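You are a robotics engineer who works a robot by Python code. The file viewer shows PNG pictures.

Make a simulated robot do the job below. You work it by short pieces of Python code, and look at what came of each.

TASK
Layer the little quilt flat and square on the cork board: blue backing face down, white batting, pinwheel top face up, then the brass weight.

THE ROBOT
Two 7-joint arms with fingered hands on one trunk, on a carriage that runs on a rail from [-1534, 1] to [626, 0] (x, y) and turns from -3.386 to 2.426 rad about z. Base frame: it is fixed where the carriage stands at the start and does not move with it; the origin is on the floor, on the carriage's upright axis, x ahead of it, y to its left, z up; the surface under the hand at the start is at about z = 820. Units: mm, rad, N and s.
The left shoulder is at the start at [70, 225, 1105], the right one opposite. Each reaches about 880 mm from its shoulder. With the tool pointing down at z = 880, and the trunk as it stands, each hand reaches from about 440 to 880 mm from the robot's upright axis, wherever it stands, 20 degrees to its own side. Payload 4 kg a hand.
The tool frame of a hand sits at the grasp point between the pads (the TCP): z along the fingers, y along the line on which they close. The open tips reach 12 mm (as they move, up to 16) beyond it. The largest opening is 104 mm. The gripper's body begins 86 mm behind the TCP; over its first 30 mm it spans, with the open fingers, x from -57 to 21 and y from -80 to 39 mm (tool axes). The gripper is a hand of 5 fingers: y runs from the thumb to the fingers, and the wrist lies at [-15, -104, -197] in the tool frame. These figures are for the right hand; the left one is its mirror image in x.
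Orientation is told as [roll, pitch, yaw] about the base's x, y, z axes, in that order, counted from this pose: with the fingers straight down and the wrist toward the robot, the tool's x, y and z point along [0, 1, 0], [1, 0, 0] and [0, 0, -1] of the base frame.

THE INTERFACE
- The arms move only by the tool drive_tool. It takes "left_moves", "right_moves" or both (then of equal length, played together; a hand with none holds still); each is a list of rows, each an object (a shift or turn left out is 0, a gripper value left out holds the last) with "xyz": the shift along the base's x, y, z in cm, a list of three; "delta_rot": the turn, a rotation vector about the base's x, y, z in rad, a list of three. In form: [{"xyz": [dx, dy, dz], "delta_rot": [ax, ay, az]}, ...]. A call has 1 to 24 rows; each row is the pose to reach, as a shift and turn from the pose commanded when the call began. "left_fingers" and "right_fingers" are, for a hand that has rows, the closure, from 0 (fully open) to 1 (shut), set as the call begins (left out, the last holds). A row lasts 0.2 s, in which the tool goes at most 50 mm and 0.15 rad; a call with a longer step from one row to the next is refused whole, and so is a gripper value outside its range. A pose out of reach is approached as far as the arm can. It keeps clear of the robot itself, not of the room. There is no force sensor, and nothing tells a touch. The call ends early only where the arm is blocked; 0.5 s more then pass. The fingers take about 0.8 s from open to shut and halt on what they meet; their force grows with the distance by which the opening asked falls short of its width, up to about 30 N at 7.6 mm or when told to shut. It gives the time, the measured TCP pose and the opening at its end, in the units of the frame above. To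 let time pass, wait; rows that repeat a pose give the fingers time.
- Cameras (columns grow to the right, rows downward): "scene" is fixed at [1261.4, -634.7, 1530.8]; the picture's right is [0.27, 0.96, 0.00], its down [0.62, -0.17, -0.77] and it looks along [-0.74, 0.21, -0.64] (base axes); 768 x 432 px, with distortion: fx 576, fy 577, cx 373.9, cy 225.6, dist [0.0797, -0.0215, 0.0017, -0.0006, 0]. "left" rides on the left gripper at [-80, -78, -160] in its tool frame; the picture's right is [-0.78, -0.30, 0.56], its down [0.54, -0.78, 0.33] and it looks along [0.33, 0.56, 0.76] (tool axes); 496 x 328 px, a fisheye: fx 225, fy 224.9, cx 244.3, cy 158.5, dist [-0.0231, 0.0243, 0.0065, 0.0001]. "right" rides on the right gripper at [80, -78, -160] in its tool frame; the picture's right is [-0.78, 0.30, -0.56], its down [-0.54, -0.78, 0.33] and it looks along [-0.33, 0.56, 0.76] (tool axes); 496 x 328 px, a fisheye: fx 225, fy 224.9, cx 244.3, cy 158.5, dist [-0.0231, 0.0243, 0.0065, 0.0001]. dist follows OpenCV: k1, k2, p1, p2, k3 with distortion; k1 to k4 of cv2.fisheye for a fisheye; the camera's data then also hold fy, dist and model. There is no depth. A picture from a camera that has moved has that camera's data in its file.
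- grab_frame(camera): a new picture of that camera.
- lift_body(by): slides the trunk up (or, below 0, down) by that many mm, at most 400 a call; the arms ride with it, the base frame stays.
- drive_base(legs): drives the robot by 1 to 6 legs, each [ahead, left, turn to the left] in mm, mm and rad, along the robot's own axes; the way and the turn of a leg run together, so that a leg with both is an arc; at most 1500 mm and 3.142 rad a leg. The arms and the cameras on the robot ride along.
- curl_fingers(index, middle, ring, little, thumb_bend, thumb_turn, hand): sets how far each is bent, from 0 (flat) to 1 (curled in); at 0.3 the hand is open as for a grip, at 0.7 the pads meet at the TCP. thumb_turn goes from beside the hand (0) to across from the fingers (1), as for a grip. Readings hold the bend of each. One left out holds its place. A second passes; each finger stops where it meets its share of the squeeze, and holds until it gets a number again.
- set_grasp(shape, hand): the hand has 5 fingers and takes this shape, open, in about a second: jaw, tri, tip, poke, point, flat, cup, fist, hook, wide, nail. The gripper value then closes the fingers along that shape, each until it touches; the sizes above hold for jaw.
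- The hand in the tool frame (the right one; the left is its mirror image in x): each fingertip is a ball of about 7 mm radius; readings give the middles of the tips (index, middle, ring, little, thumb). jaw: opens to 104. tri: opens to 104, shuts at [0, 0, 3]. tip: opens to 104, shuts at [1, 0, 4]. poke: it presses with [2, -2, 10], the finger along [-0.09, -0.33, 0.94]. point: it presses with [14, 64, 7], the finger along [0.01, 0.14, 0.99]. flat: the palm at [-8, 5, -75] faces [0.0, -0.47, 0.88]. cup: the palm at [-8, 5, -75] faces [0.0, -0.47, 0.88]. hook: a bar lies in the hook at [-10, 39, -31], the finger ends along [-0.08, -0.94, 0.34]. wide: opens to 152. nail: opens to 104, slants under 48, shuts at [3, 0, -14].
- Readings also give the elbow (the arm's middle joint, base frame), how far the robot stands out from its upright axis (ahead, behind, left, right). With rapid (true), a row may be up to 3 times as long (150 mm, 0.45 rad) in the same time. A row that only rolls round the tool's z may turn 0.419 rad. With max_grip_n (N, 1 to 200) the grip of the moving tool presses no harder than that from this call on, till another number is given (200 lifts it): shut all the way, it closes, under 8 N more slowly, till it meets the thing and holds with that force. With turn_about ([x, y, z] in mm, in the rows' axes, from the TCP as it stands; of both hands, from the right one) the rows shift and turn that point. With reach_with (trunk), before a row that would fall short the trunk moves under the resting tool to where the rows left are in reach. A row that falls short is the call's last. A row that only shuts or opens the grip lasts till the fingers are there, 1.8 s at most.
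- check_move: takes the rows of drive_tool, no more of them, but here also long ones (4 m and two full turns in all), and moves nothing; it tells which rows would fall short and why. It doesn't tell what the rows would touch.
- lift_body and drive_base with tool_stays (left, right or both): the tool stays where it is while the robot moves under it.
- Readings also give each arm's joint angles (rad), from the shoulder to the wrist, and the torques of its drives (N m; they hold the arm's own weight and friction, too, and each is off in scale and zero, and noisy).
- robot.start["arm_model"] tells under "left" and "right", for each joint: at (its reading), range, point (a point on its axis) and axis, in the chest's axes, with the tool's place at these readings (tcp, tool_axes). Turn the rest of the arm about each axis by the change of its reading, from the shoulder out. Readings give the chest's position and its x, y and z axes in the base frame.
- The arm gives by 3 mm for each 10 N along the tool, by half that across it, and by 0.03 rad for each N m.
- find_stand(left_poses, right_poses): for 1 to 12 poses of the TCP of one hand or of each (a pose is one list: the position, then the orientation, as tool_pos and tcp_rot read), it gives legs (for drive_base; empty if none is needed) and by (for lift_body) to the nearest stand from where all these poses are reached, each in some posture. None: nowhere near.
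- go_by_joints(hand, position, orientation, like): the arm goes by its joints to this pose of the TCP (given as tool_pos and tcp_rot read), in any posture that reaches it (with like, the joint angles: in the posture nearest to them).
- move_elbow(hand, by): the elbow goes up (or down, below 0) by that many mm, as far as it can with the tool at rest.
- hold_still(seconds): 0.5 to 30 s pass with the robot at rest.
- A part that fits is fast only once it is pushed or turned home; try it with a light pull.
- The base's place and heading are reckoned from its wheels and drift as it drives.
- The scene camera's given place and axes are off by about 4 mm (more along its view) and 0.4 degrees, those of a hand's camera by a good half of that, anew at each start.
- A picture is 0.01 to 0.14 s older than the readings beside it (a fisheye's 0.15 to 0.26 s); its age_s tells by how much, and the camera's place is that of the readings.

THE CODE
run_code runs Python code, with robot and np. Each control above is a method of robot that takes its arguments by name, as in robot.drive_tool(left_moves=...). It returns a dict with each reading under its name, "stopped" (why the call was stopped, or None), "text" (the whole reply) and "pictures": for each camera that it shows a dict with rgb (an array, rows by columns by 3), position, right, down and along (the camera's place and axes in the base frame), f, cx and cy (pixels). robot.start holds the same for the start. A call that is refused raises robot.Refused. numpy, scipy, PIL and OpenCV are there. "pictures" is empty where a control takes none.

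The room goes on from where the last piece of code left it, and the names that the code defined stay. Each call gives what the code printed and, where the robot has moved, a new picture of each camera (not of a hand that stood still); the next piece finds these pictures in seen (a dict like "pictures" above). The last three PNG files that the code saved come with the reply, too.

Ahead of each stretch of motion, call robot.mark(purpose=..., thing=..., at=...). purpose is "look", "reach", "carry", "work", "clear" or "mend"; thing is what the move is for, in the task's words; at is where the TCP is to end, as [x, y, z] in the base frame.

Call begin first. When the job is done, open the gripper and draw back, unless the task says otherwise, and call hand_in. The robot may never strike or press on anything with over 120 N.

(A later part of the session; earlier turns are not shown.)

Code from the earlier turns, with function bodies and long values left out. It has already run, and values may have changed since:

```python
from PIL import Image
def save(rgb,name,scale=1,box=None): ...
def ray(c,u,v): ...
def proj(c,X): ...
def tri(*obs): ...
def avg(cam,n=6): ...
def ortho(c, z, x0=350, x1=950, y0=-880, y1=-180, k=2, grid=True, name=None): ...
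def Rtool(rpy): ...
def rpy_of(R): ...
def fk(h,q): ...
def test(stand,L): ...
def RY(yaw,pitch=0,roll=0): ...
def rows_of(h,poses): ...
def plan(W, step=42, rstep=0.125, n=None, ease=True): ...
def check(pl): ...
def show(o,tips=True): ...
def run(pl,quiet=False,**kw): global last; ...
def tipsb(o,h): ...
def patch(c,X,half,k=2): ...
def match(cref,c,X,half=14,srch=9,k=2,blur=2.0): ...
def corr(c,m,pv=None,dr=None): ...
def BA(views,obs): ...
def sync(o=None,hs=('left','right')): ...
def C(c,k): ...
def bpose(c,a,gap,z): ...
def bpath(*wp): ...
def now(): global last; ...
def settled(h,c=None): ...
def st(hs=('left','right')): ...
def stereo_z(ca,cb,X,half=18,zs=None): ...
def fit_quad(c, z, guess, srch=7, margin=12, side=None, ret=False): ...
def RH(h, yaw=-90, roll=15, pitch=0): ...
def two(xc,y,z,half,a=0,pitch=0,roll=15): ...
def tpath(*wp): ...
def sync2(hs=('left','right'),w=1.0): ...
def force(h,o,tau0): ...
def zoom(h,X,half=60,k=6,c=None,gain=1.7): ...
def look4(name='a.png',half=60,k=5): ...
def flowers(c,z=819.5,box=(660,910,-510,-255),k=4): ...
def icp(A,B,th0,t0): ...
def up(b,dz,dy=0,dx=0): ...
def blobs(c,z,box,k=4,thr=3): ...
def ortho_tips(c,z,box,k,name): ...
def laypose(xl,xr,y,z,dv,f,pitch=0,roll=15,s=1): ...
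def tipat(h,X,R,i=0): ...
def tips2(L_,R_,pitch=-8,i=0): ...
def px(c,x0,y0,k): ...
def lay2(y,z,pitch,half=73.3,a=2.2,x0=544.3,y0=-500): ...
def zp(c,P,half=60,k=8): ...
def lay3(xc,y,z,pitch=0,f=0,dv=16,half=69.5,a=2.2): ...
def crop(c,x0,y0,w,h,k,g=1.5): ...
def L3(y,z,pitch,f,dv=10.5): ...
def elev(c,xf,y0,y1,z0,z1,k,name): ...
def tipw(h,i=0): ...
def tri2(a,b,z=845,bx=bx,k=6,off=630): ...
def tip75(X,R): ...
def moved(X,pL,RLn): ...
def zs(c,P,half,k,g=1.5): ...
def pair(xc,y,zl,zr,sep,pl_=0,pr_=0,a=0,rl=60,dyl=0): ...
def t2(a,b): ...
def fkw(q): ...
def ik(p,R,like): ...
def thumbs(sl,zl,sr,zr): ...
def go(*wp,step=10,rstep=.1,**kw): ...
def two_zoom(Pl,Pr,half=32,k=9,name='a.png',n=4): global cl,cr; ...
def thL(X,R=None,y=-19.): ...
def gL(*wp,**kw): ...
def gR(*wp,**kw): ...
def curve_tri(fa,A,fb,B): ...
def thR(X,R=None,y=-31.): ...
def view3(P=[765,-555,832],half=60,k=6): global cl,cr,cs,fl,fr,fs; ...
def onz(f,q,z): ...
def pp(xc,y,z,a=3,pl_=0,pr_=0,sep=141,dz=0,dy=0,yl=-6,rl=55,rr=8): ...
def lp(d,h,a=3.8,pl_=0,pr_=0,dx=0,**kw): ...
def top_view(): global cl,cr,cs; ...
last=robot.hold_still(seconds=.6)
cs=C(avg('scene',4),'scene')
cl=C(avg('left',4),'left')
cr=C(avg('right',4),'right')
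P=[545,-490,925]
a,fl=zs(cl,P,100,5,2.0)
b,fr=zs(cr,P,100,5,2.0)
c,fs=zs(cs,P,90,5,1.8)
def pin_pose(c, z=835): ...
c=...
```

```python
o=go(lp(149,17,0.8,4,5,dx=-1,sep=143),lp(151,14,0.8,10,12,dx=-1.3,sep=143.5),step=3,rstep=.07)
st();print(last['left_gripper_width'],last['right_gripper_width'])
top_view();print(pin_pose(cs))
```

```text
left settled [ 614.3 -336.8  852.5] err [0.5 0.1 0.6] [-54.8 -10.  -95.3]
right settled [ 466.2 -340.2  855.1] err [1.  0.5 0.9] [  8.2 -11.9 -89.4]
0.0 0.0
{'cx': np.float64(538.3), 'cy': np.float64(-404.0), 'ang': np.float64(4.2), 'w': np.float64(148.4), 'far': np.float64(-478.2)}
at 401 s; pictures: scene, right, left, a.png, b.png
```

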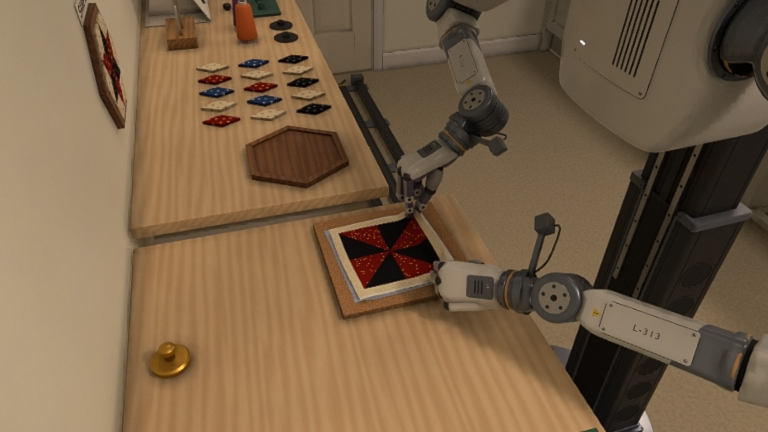

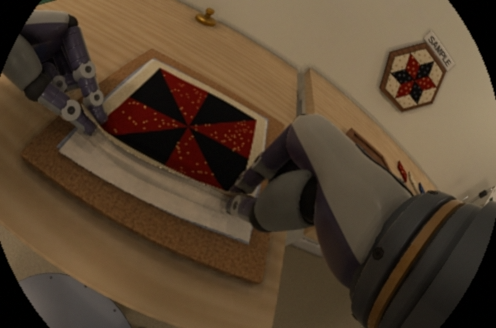

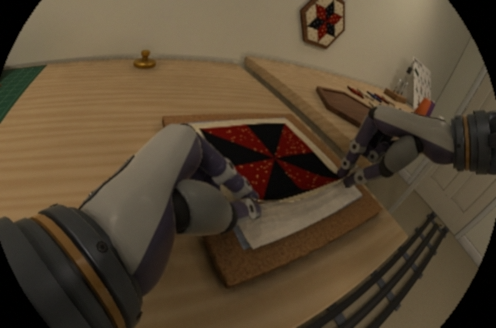

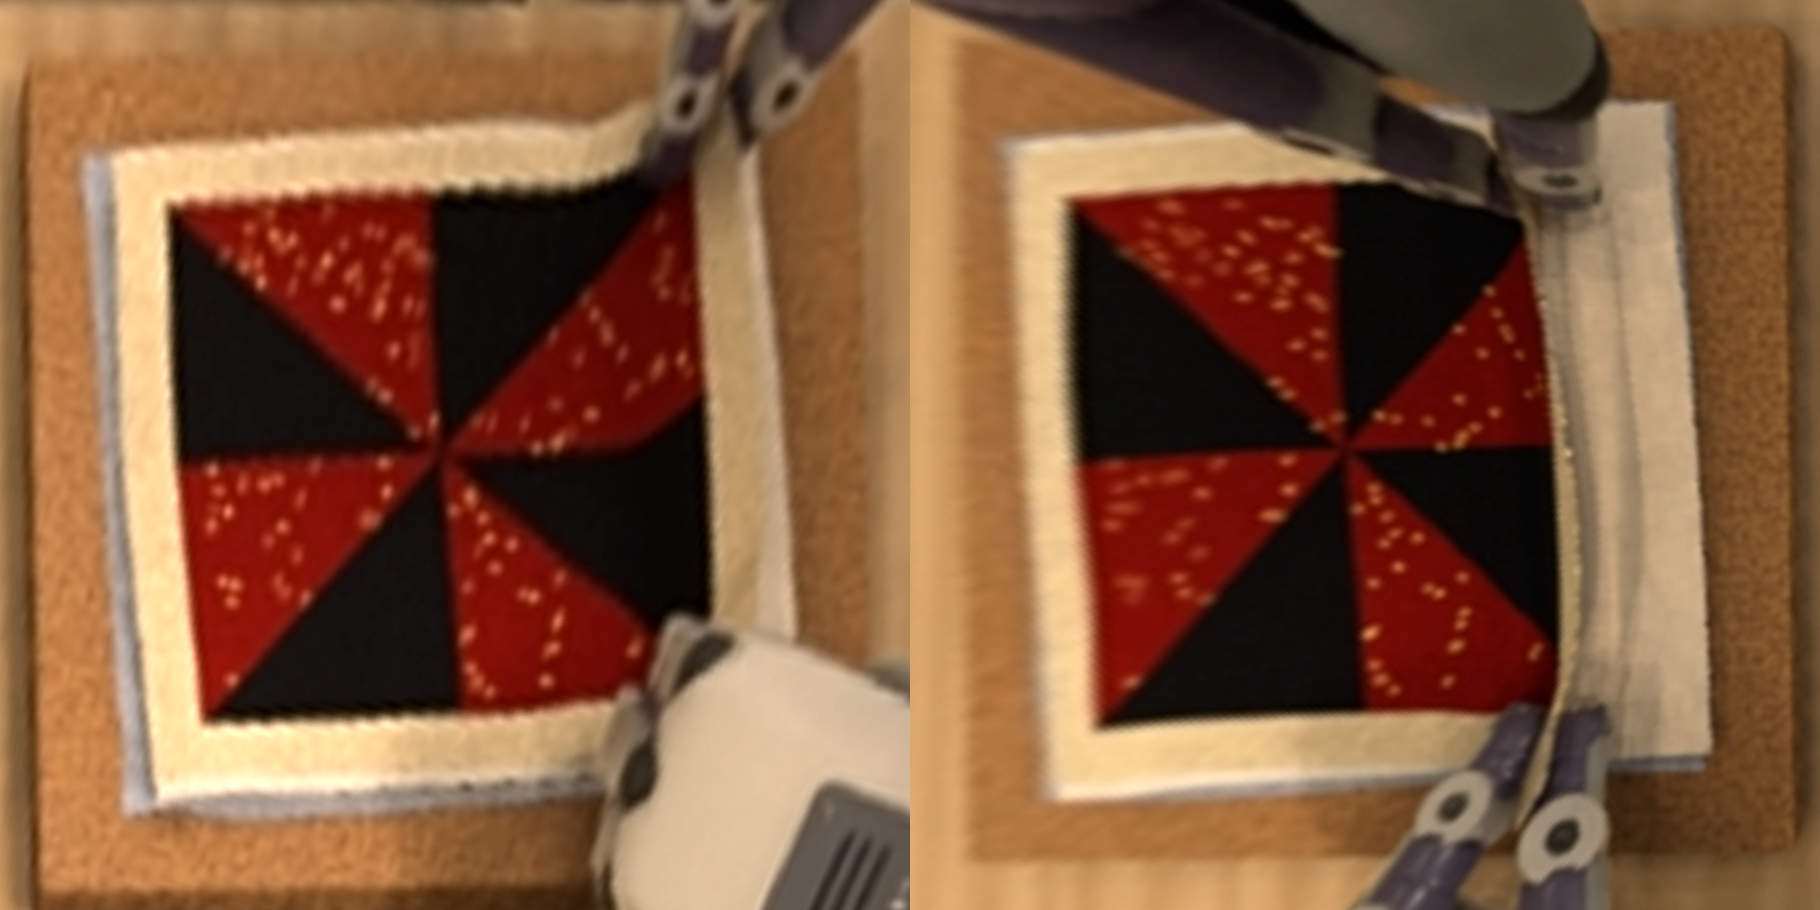

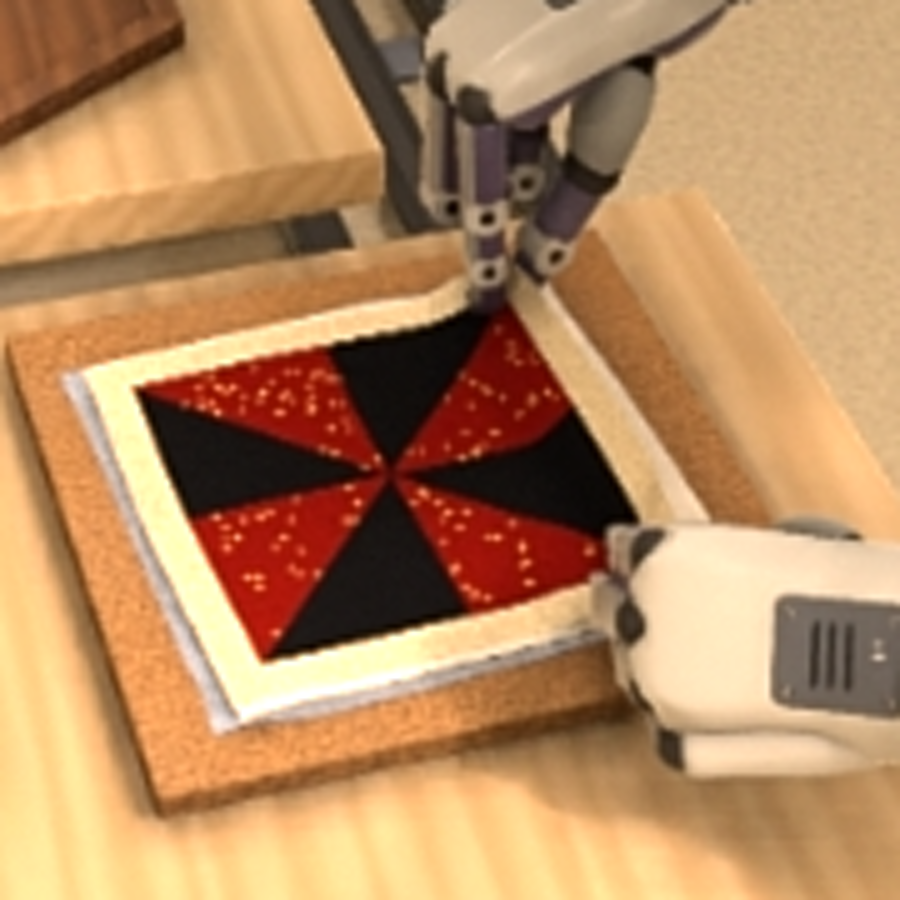

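```python
robot.mark(purpose='clear',thing='pinwheel top',at=[536,-305,875])
o=go(lp(151,14.5,0.8,10,12,dx=-1.3,sep=143.5),lp(153,14.5,0.8,10,12,dx=-1.3,sep=143.5),step=1,left_fingers=.72,right_fingers=.72)
o=go(lp(166,15,0.8,10,12,dx=-1.3,sep=143.5),lp(180,17,0.8,10,12,dx=-1.3,sep=143.5),step=7)
st();print(last['left_gripper_width'],last['right_gripper_width'])
top_view();print(pin_pose(cs))
a,fl=zs(cl,[540,-330,840],90,5,1.8);b,fr=zs(cr,[540,-330,840],90,5,1.8)
Image.fromarray(np.concatenate([a,b],1)).save('c.png')
```

```text
left settled [ 610.7 -308.1  855.1] err [-1.2 -0.2  0.2] [-54.9  -9.9 -95.2]
right settled [ 462.6 -313.4  856.8] err [-0.7 -1.7 -0.3] [  8.1 -11.8 -89.4]
27.5 31.1
{'cx': np.float64(538.4), 'cy': np.float64(-403.4), 'ang': np.float64(3.7), 'w': np.float64(148.4), 'far': np.float64(-477.6)}
at 405 s; pictures: scene, right, left, a.png, b.png, c.png
```

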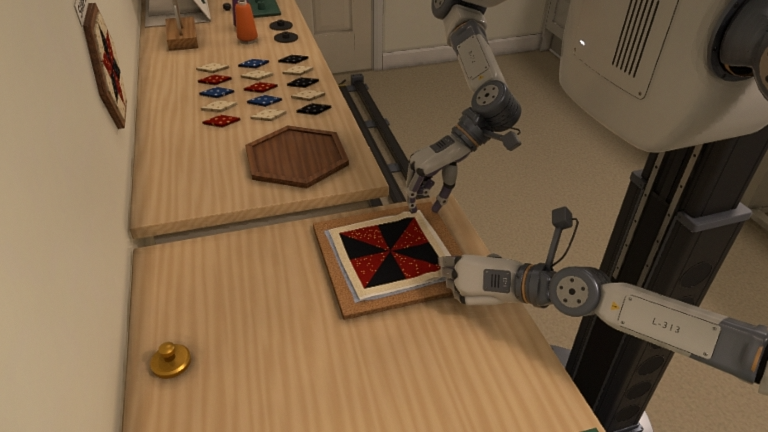

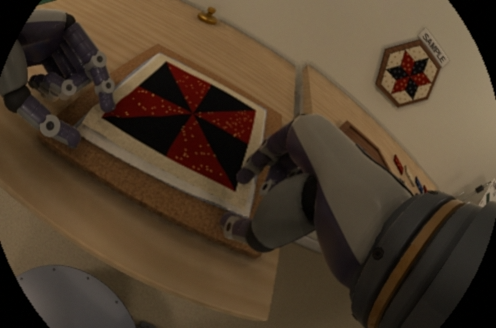

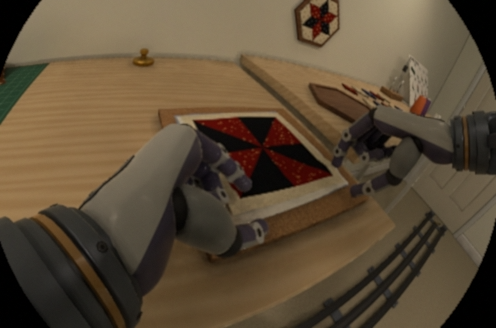

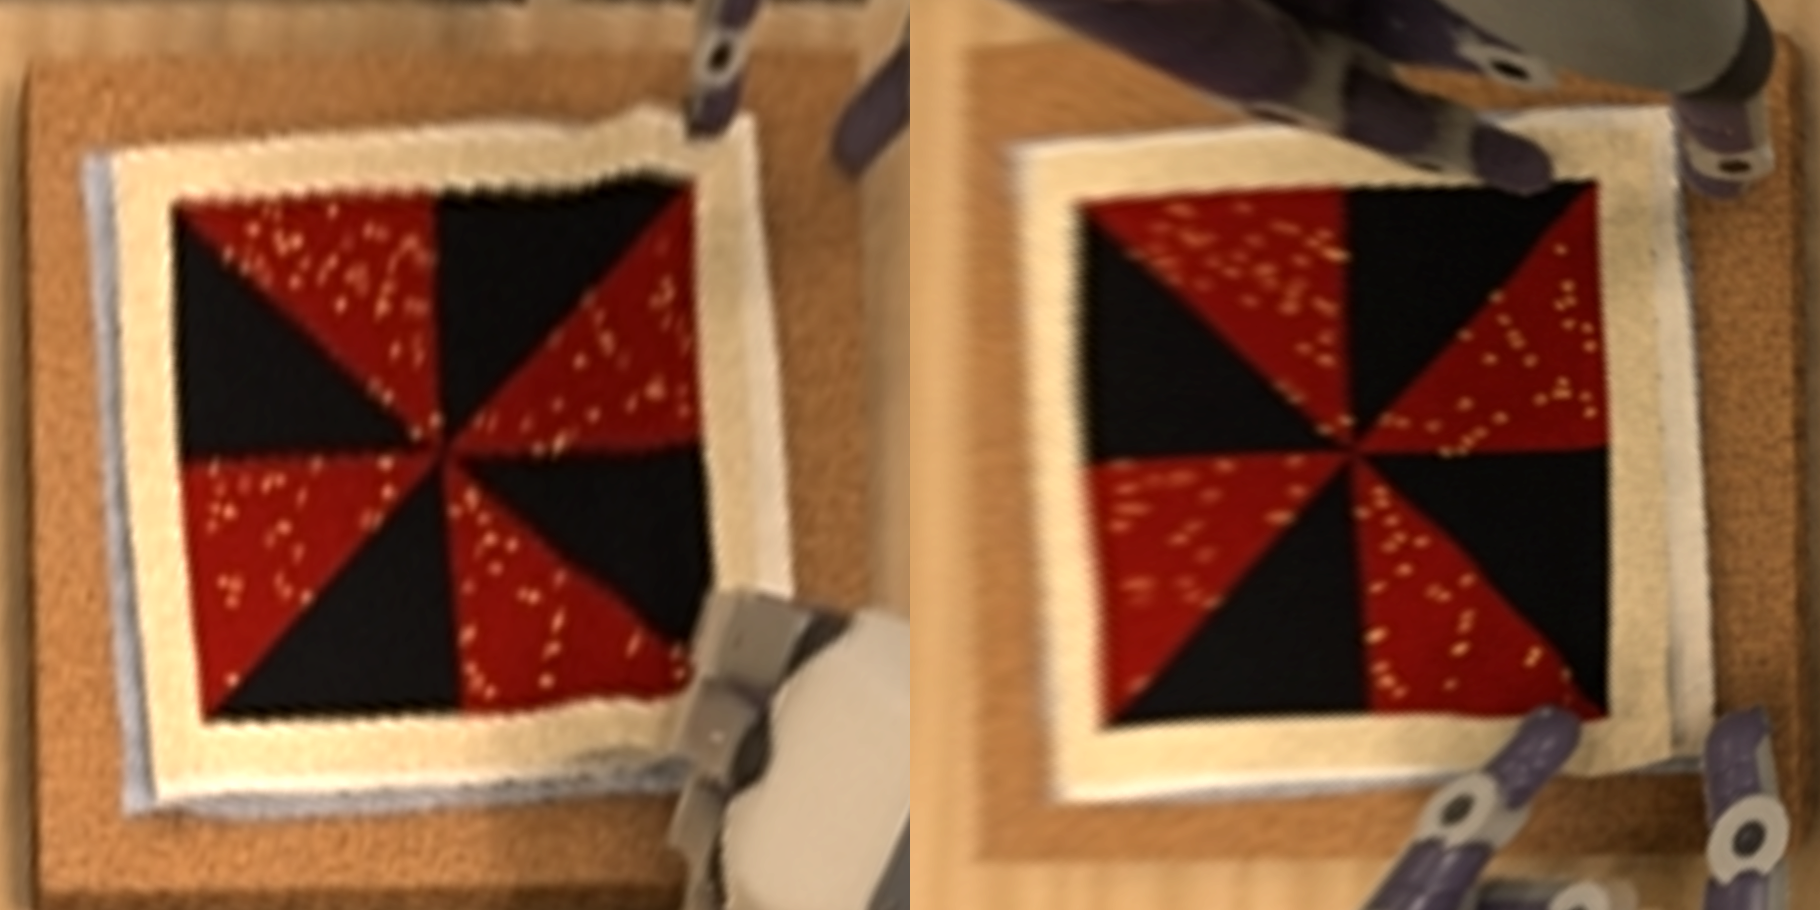

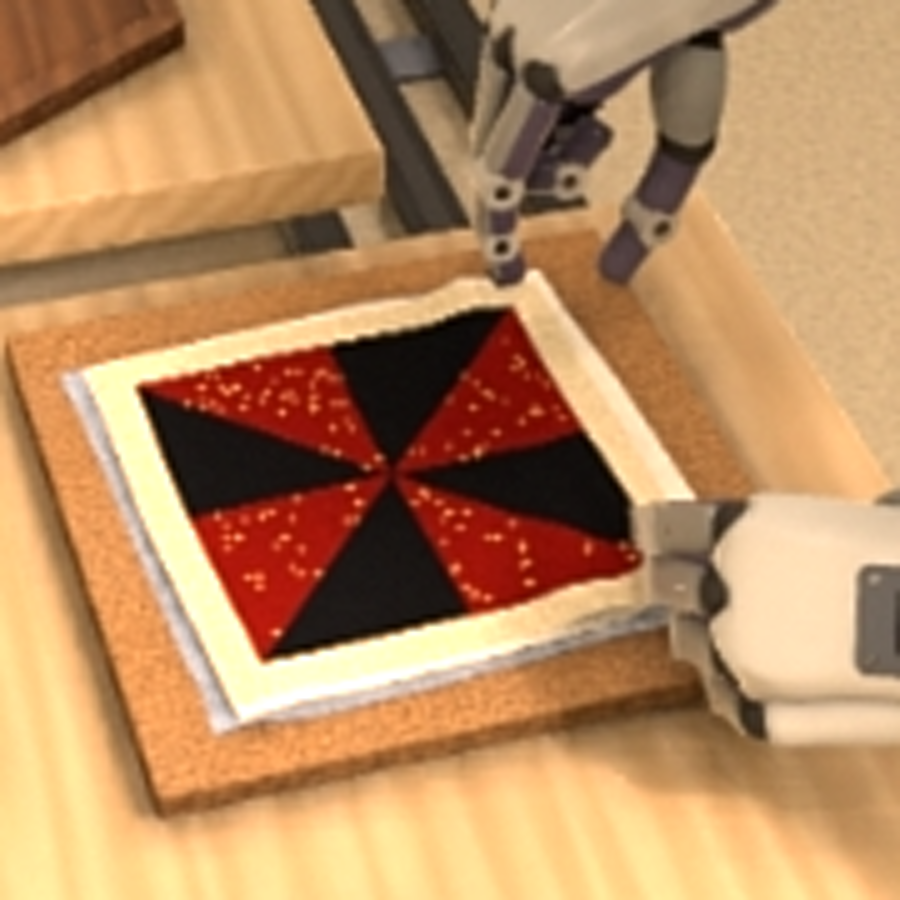

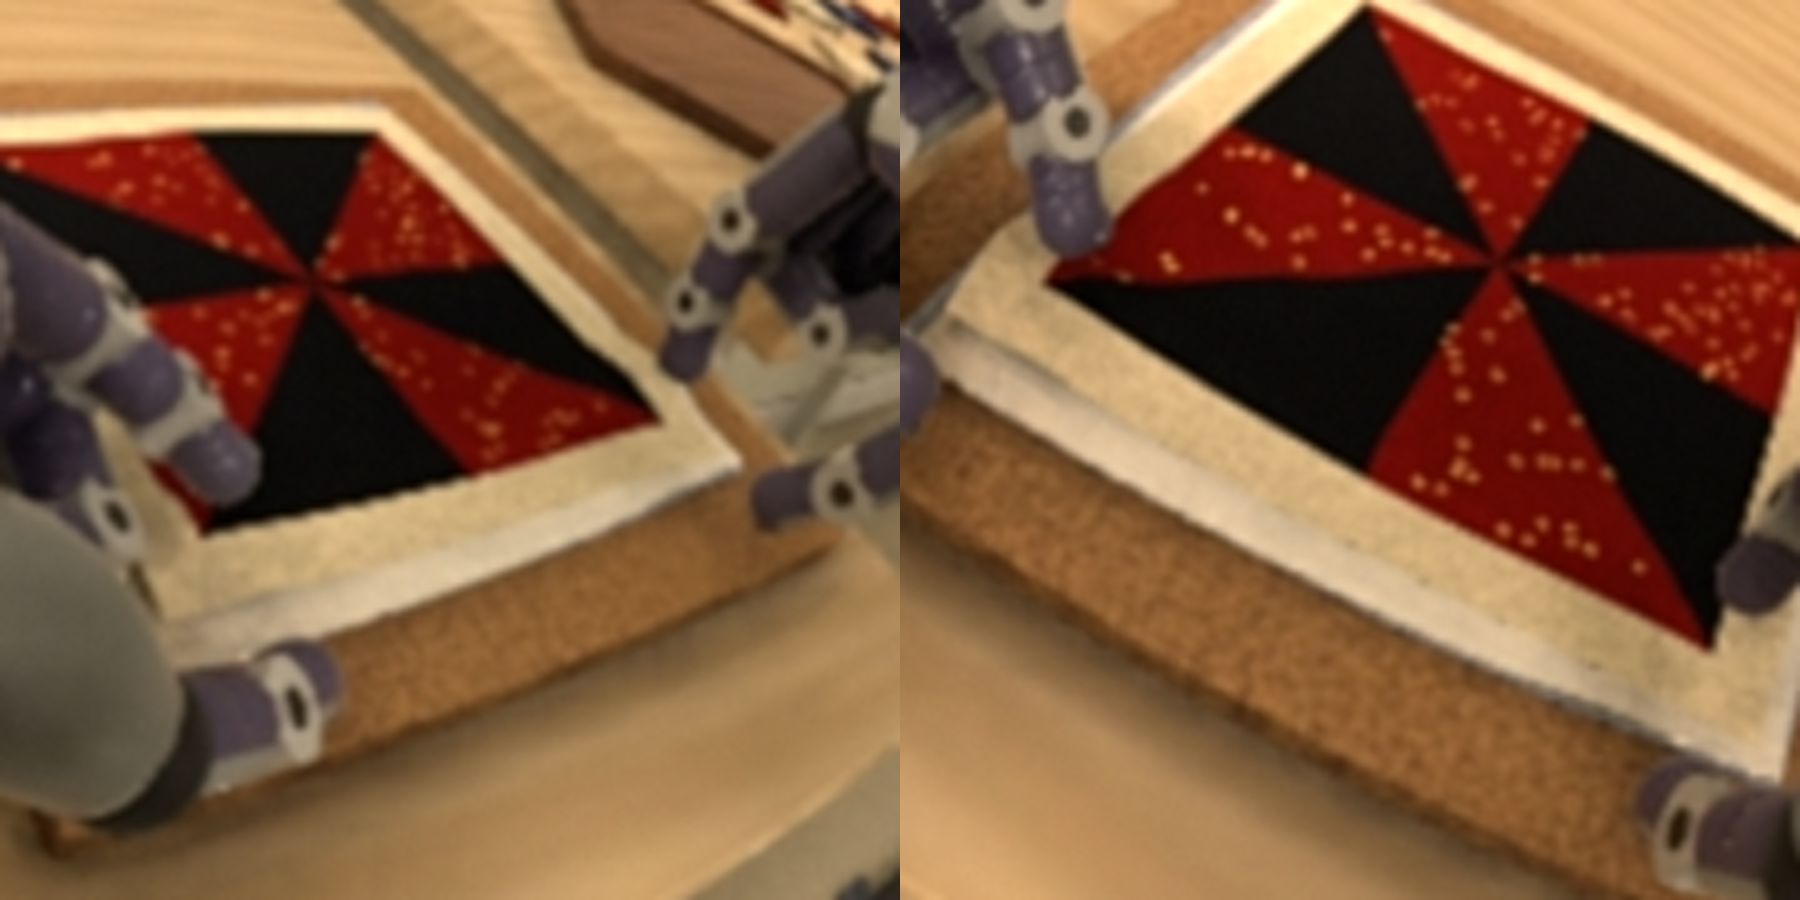

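```python
c,fs=zs(cs,[540,-380,840],90,5,1.8)
print('NL inner',tri(fl(201,538),fr(144,283)))
print('NR inner',tri(fl(662,423),fr(812,652),fs(513,308)),tri(fl(662,423),fr(812,652)))
print('N mid',tri(fl(477,476),fr(465,471),fs(584,434)),tri(fl(477,476),fr(465,471)))
print('centre',tri(fl(313,281),fr(597,263),fs(391,472)),tri(fl(313,281),fr(597,263)))
print('L mid',tri(fr(328,127),fs(469,612)))
print('NL outer',tri(fl(160,622),fr(43,317)))
print('R mid',tri(fl(512,264),fr(876,414),fs(332,346)))
```

```text
NL inner (array([ 609.8, -322.6,  842.7]), [1.6, 1.6])
NR inner (array([ 461.7, -331.1,  835.3]), [2.0, 1.9, 1.1]) (array([ 462.3, -330. ,  837. ]), [1.7, 1.7])
N mid (array([ 536.3, -328.5,  835.8]), [3.4, 2.2, 2.2]) (array([ 537. , -325.4,  840. ]), [1.8, 1.8])
centre (array([ 538. , -402. ,  834.6]), [2.2, 1.7, 1.2]) (array([ 539.1, -398.4,  837.4]), [1.2, 1.2])
L mid (array([ 613.1, -398. ,  835.1]), [0.4, 0.4])
NL outer (array([ 623.3, -308.4,  837.8]), [0.6, 0.6])
R mid (array([ 463.4, -403.4,  834.7]), [2.8, 2.6, 1.6])
at 405 s; pictures: none, as the robot has not moved
```

```python
RLp,RRp=RH('left',-87,15,-6),RH('right',-87,15,-6)
def idx(XL,XR):return {'left':tipat('left',XL,RLp,0),'right':tipat('right',XR,RRp,0)}
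robot.mark(purpose='work',thing='pinwheel top',at=idx([612,-336,843],[466,-344,843])['left'][0].tolist())
print(tipw('left',0),tipw('right',0))
o=go({'left':tipat('left',[611,-333,868],RH('left',-93,40,4),0),'right':tipat('right',[464,-338,864],RH('right',-88,11,5),0)},idx([612,-336,860],[466,-344,860]),step=10,rstep=.12)
st();print(tipw('left',0),tipw('right',0),tipw('left',4),tipw('right',4))
def prof():
    cs=C(avg('scene',8),'scene');k=6
    im=ortho(cs,835,440,650,-500,-300,k,grid=False).astype(float);g=im[...,1];r=im[...,0]
    out=[]
    for y in range(-470,-322,8):
        j=int((y+500)*k);col=g[:,j-2:j+3].mean(1);th=.5*(np.percentile(col[:int(25*k)],80)+np.percentile(col,20))
        w=np.where(np.convolve(col<th,np.ones(19),'same')>9.5)[0]
        i0=w[w>int(12*k)][0];w2=np.where(col[int(155*k):]>th)[0];i1=int(155*k)+(w2[0] if len(w2) else 0)
        out.append((y,round(440+i0/k+(y+400)*.055,1),round(440+i1/k+(y+400)*.055,1)))
    print(np.array(out).T)
    Image.fromarray((im*1.5).clip(0,255).astype(np.uint8)).save('c.png')
top_view();prof()
```

```text
[ 605.2 -330.1  856.7] [ 463.6 -335.3  856.9]
left settled [ 612.3 -313.8  866.6] err [0.3 0.4 0.3] [-15.3   6.  -87.3]
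right settled [ 463.7 -324.   867. ] err [ 0.2 -0.7  0.5] [ 14.9   6.2 -87.1]
[ 612.1 -335.6  860.3] [ 466.1 -344.7  860.4] [ 610.  -291.2  865.9] [ 463.4 -301.3  866.6]
[[-470.  -462.  -454.  -446.  -438.  -430.  -422.  -414.  -406.  -398.  -390.  -382.  -374.  -366.  -358.  -350.  -342.  -334.  -326. ]
 [ 463.   463.3  463.9  463.6  463.4  463.5  464.   464.4  464.7  464.6  464.6  464.7  465.1  465.5  463.5  462.6  463.   464.8  548.7]
 [ 612.6  612.9  613.2  613.   613.1  613.7  613.5  613.2  613.7  614.6  614.9  614.7  605.1  612.2  611.6  611.9  612.9  611.1  610.7]]
at 407 s; pictures: scene, right, left, a.png, b.png, c.png
```

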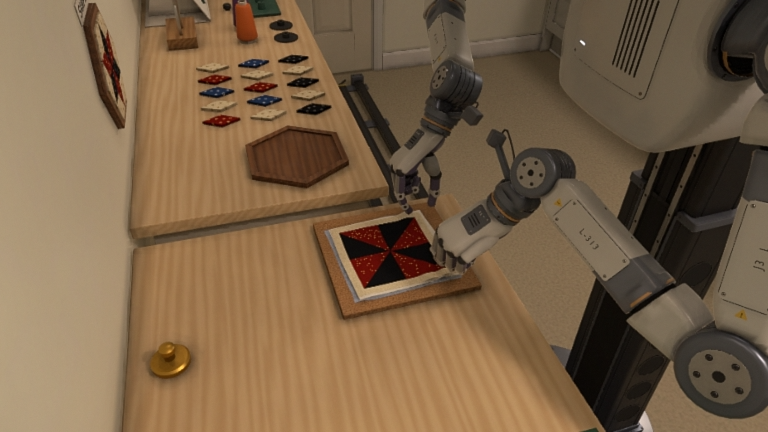

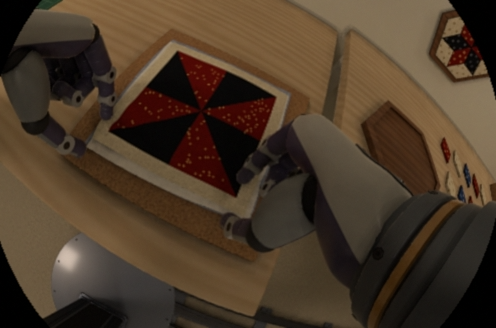

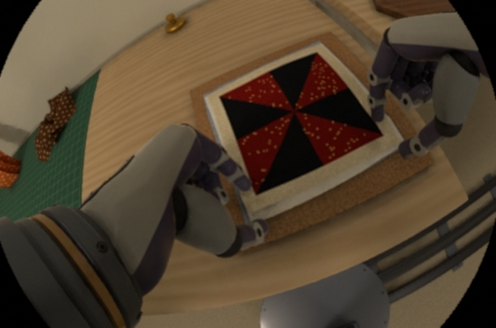

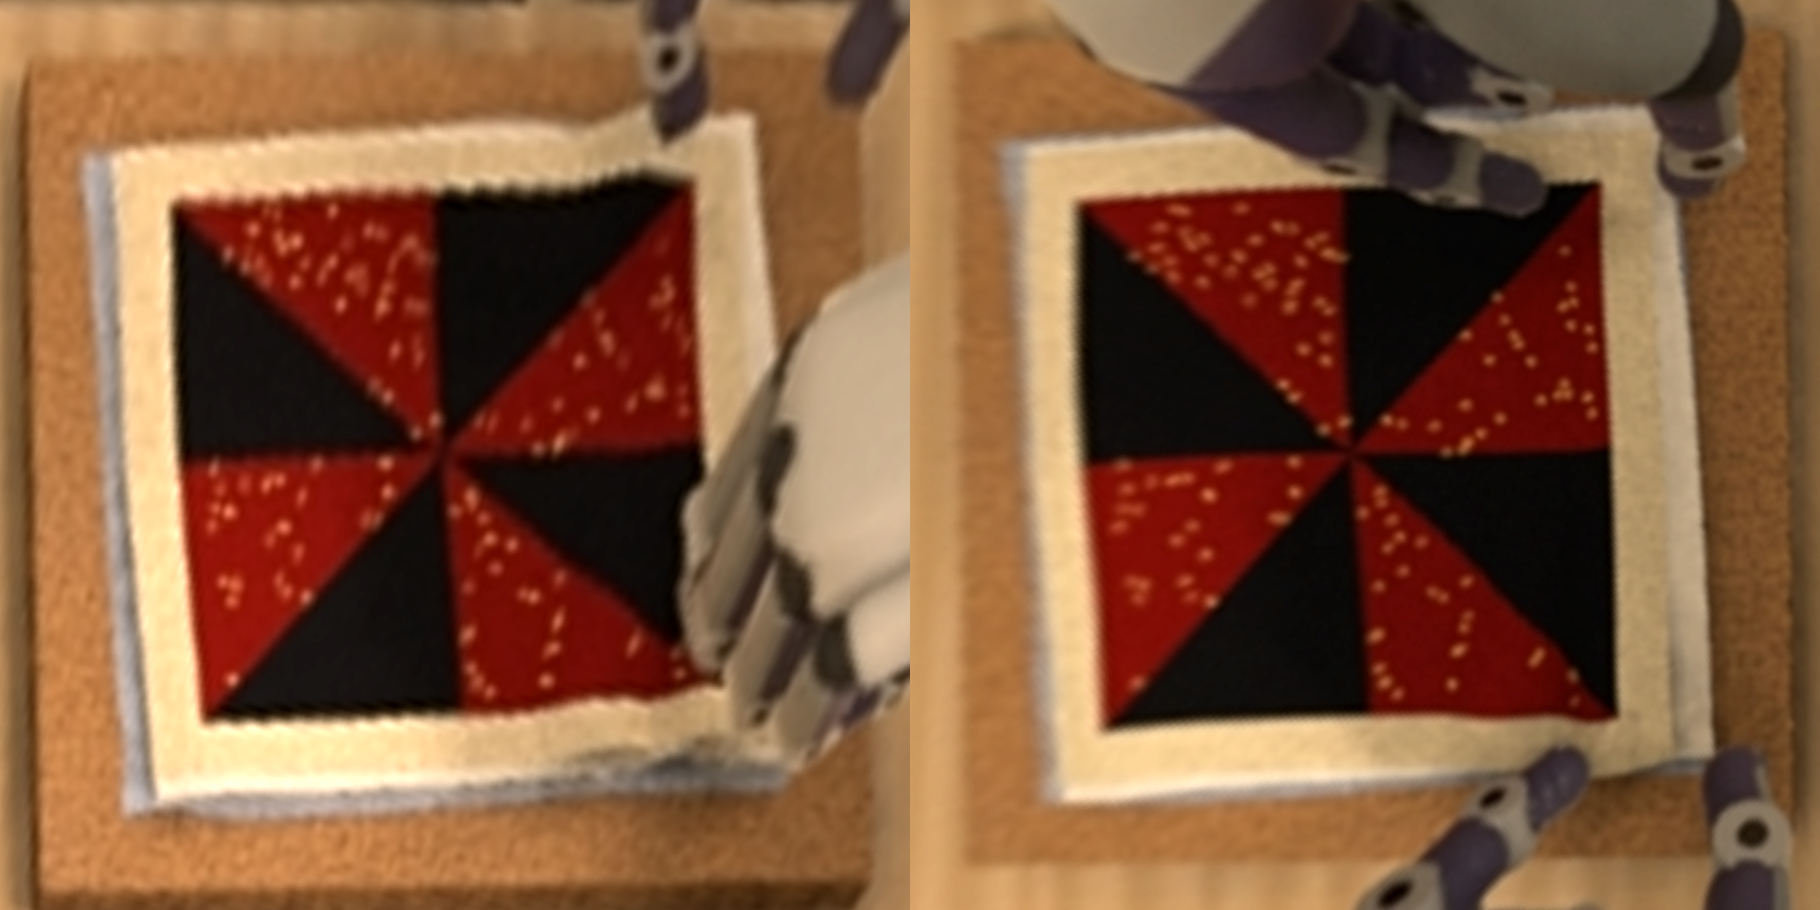

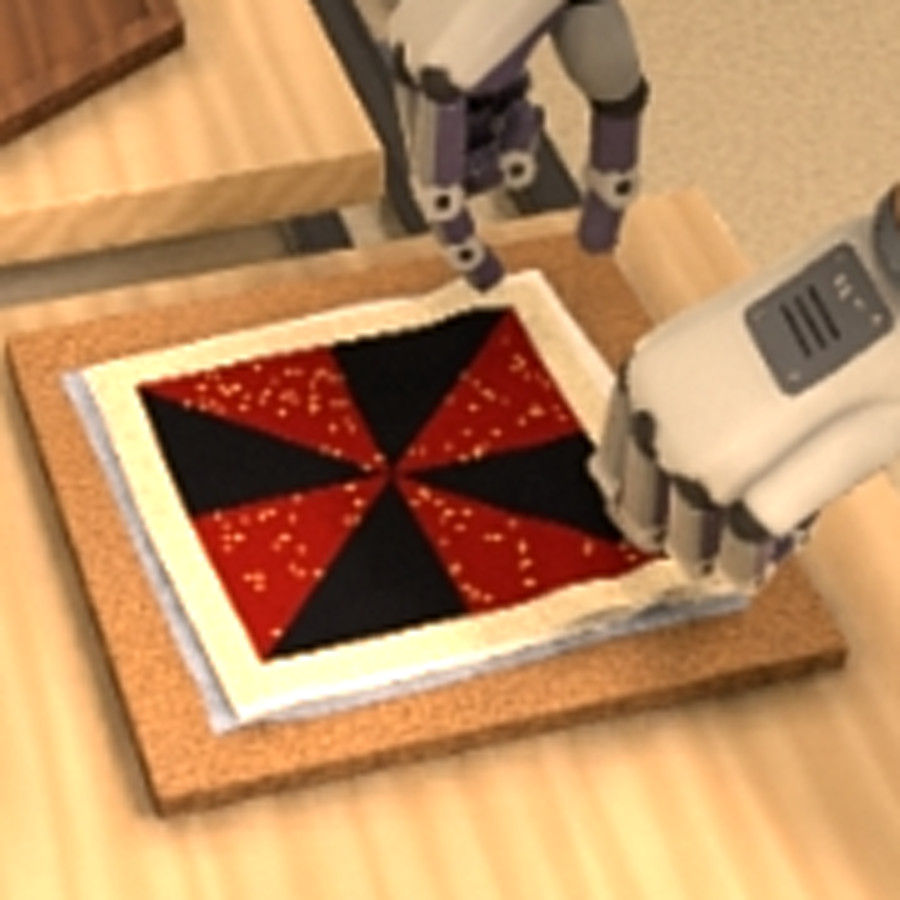

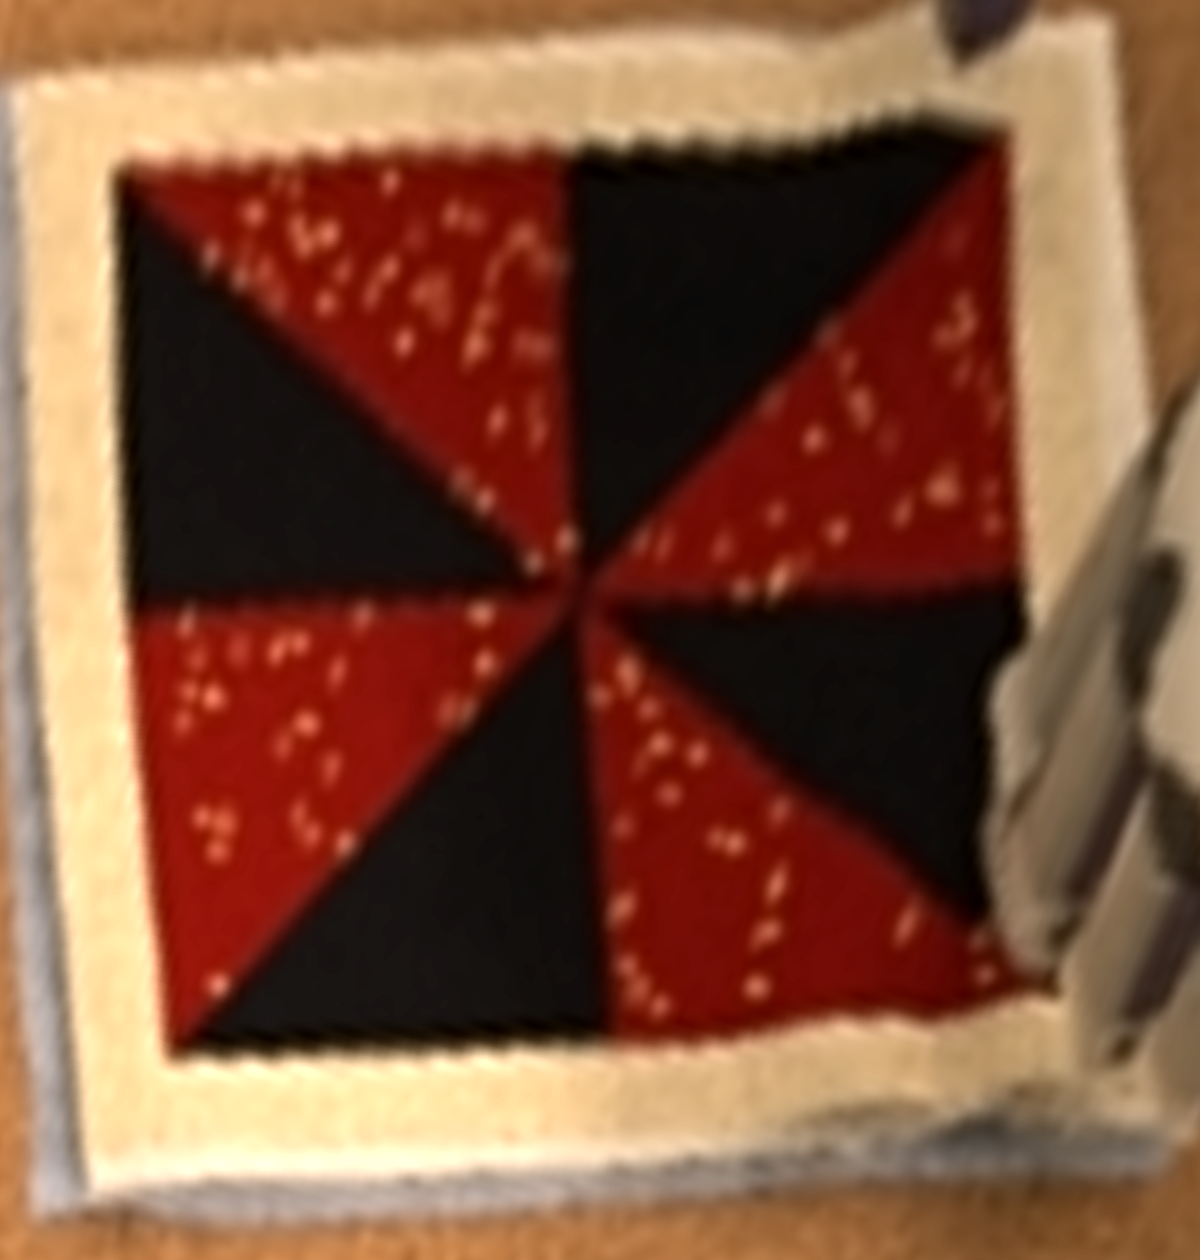

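```python
o=go(idx([612,-335,848],[464,-344,848]),idx([612,-335,841],[464,-344,841]),step=5)
print(tipw('left',0),tipw('right',0));st()
o=go(idx([612,-335,850],[464,-344,850]),idx([620,-338,868],[458,-346,868]),step=9)
top_view();prof()
```

```text
[ 612.3 -333.8  843.9] [ 465.  -345.4  842.2]
left settled [ 612.6 -313.1  849.6] err [0.5 0.1 2.2] [-15.4   5.9 -87.2]
right settled [ 462.5 -324.7  848.7] err [ 1.  -1.4  1.2] [ 15.   6. -87.]
[[-470.  -462.  -454.  -446.  -438.  -430.  -422.  -414.  -406.  -398.  -390.  -382.  -374.  -366.  -358.  -350.  -342.  -334.  -326. ]
 [ 462.8  463.1  463.9  463.6  463.4  463.4  464.   464.4  464.7  464.8  464.6  464.7  464.9  465.5  463.8  462.8  462.7  465.1  547.9]
 [ 612.6  612.9  613.2  612.8  613.1  613.7  613.3  613.4  614.   614.6  614.7  614.5  613.9  611.7  609.6  610.9  613.2  612.6  613.1]]
at 411 s; pictures: scene, right, left, a.png, b.png, c.png
```

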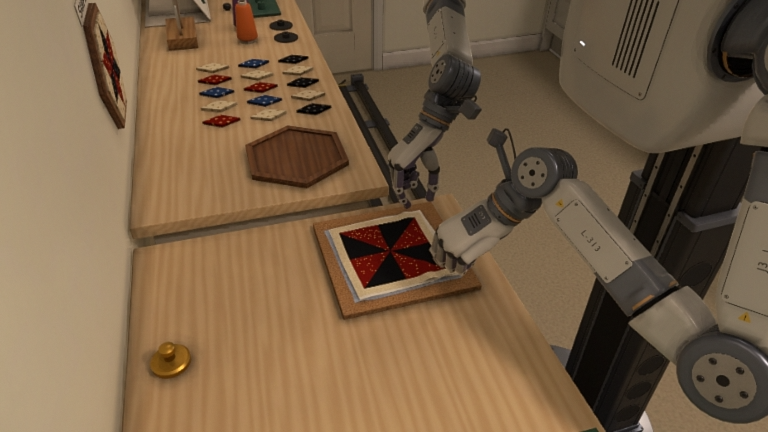

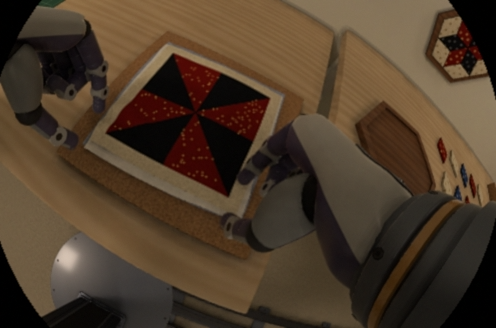

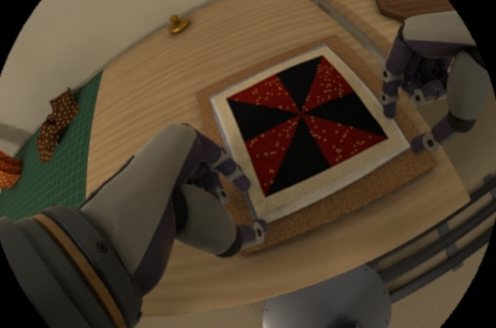

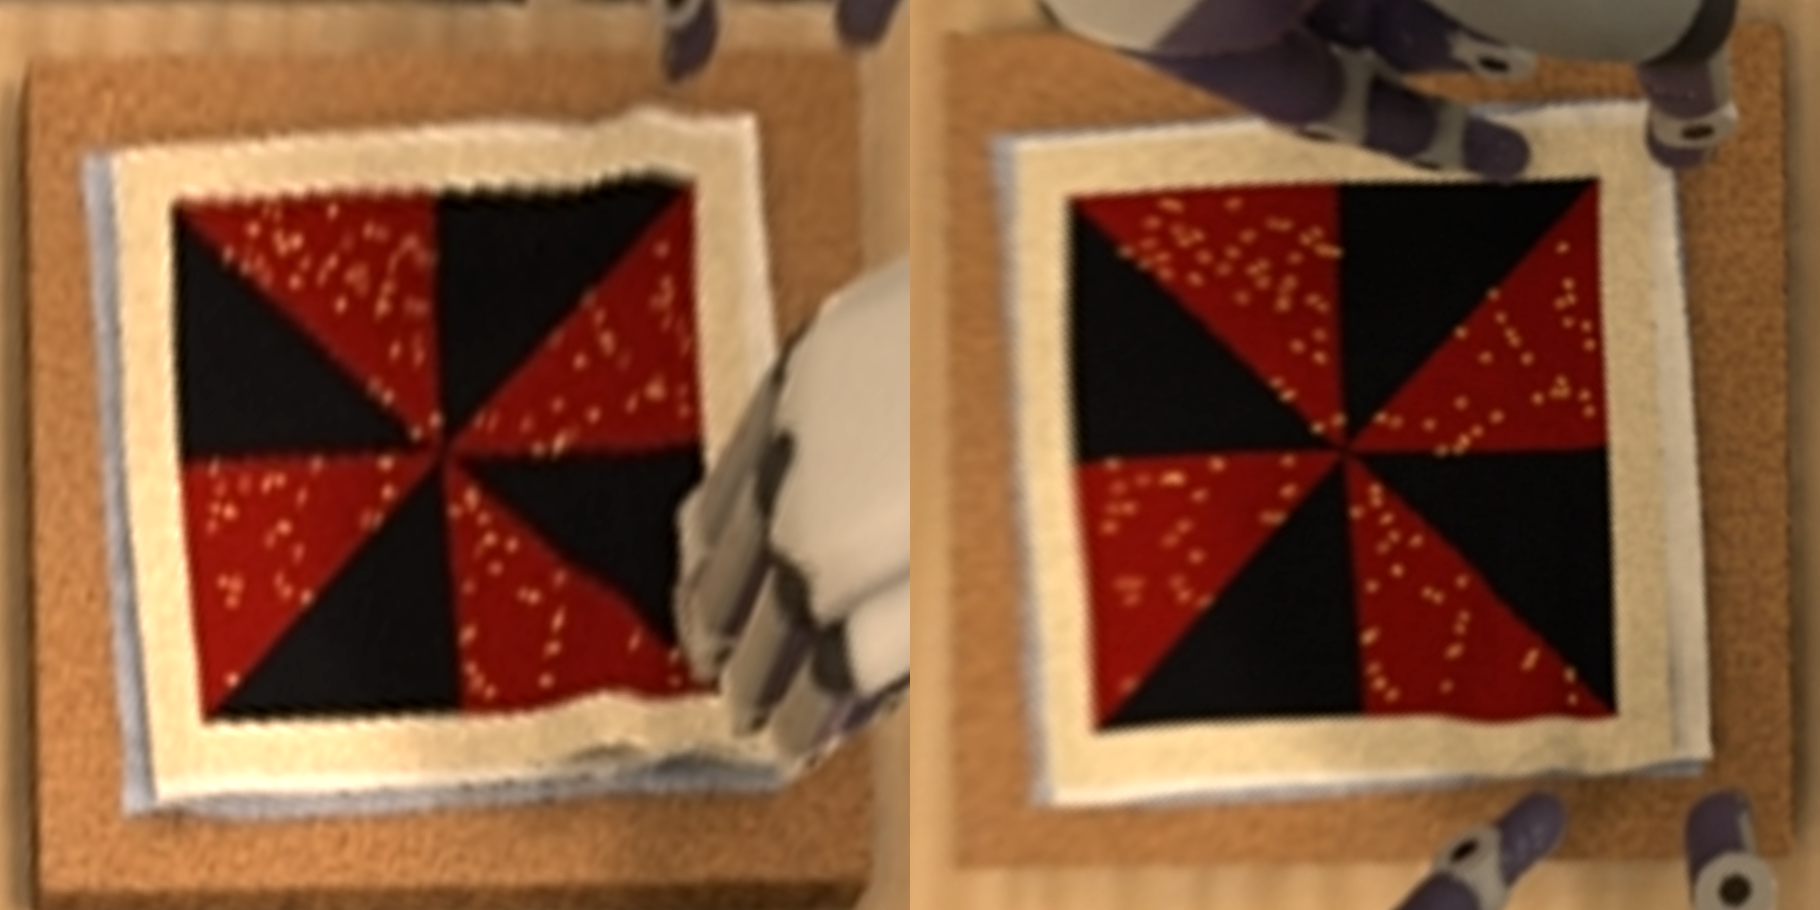

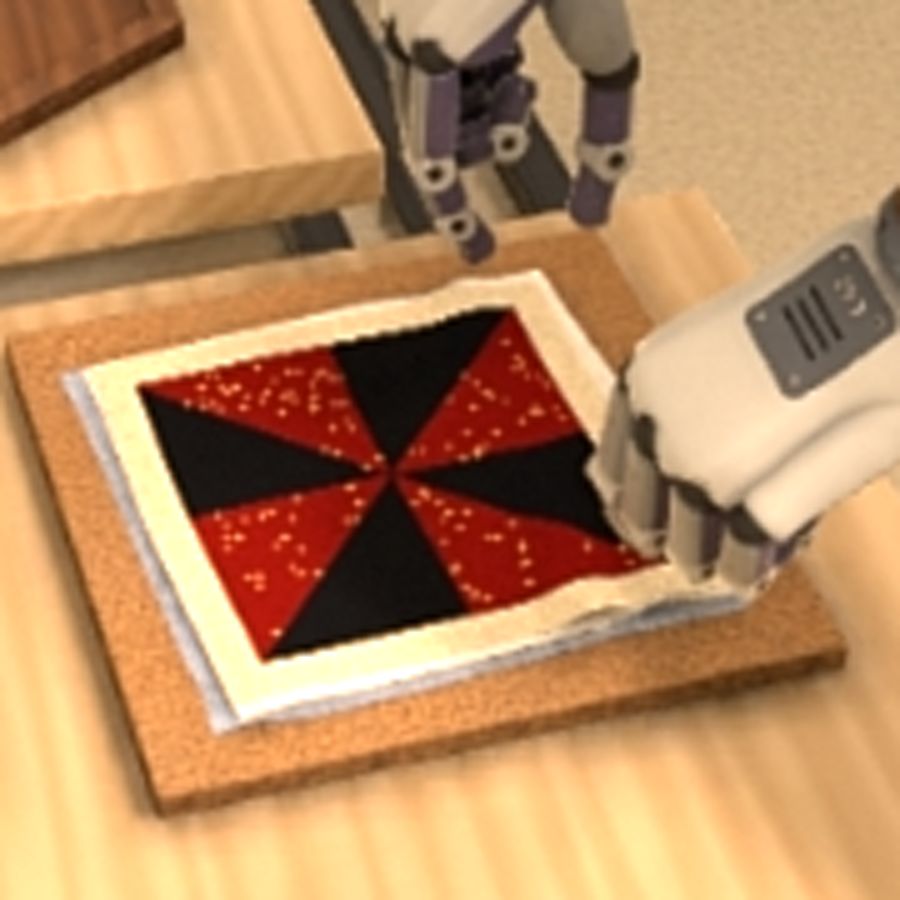

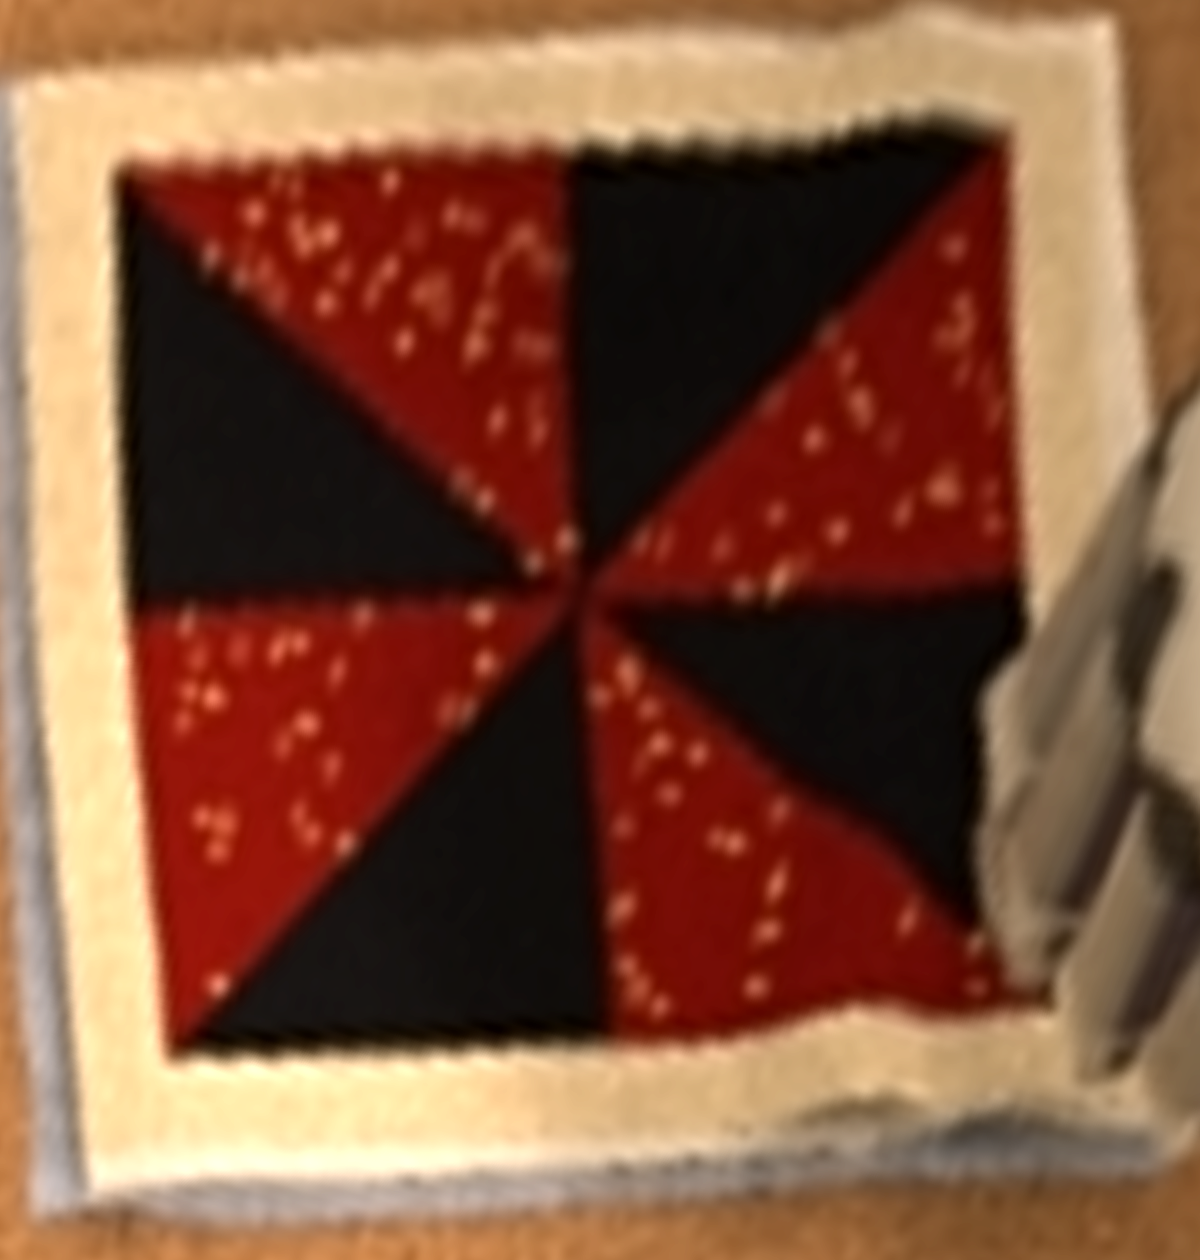

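```python
for nm,c in(('s',cs),('l',cl),('r',cr)):
    pass
ims=[(ortho(c,829.5,400,680,-540,-260,2.3,grid=True)*1.5).clip(0,255).astype(np.uint8) for c in(cs,cl,cr)]
Image.fromarray(np.concatenate(ims,1)).save('a.png')
```

```text
at 411 s; pictures: a.png
```

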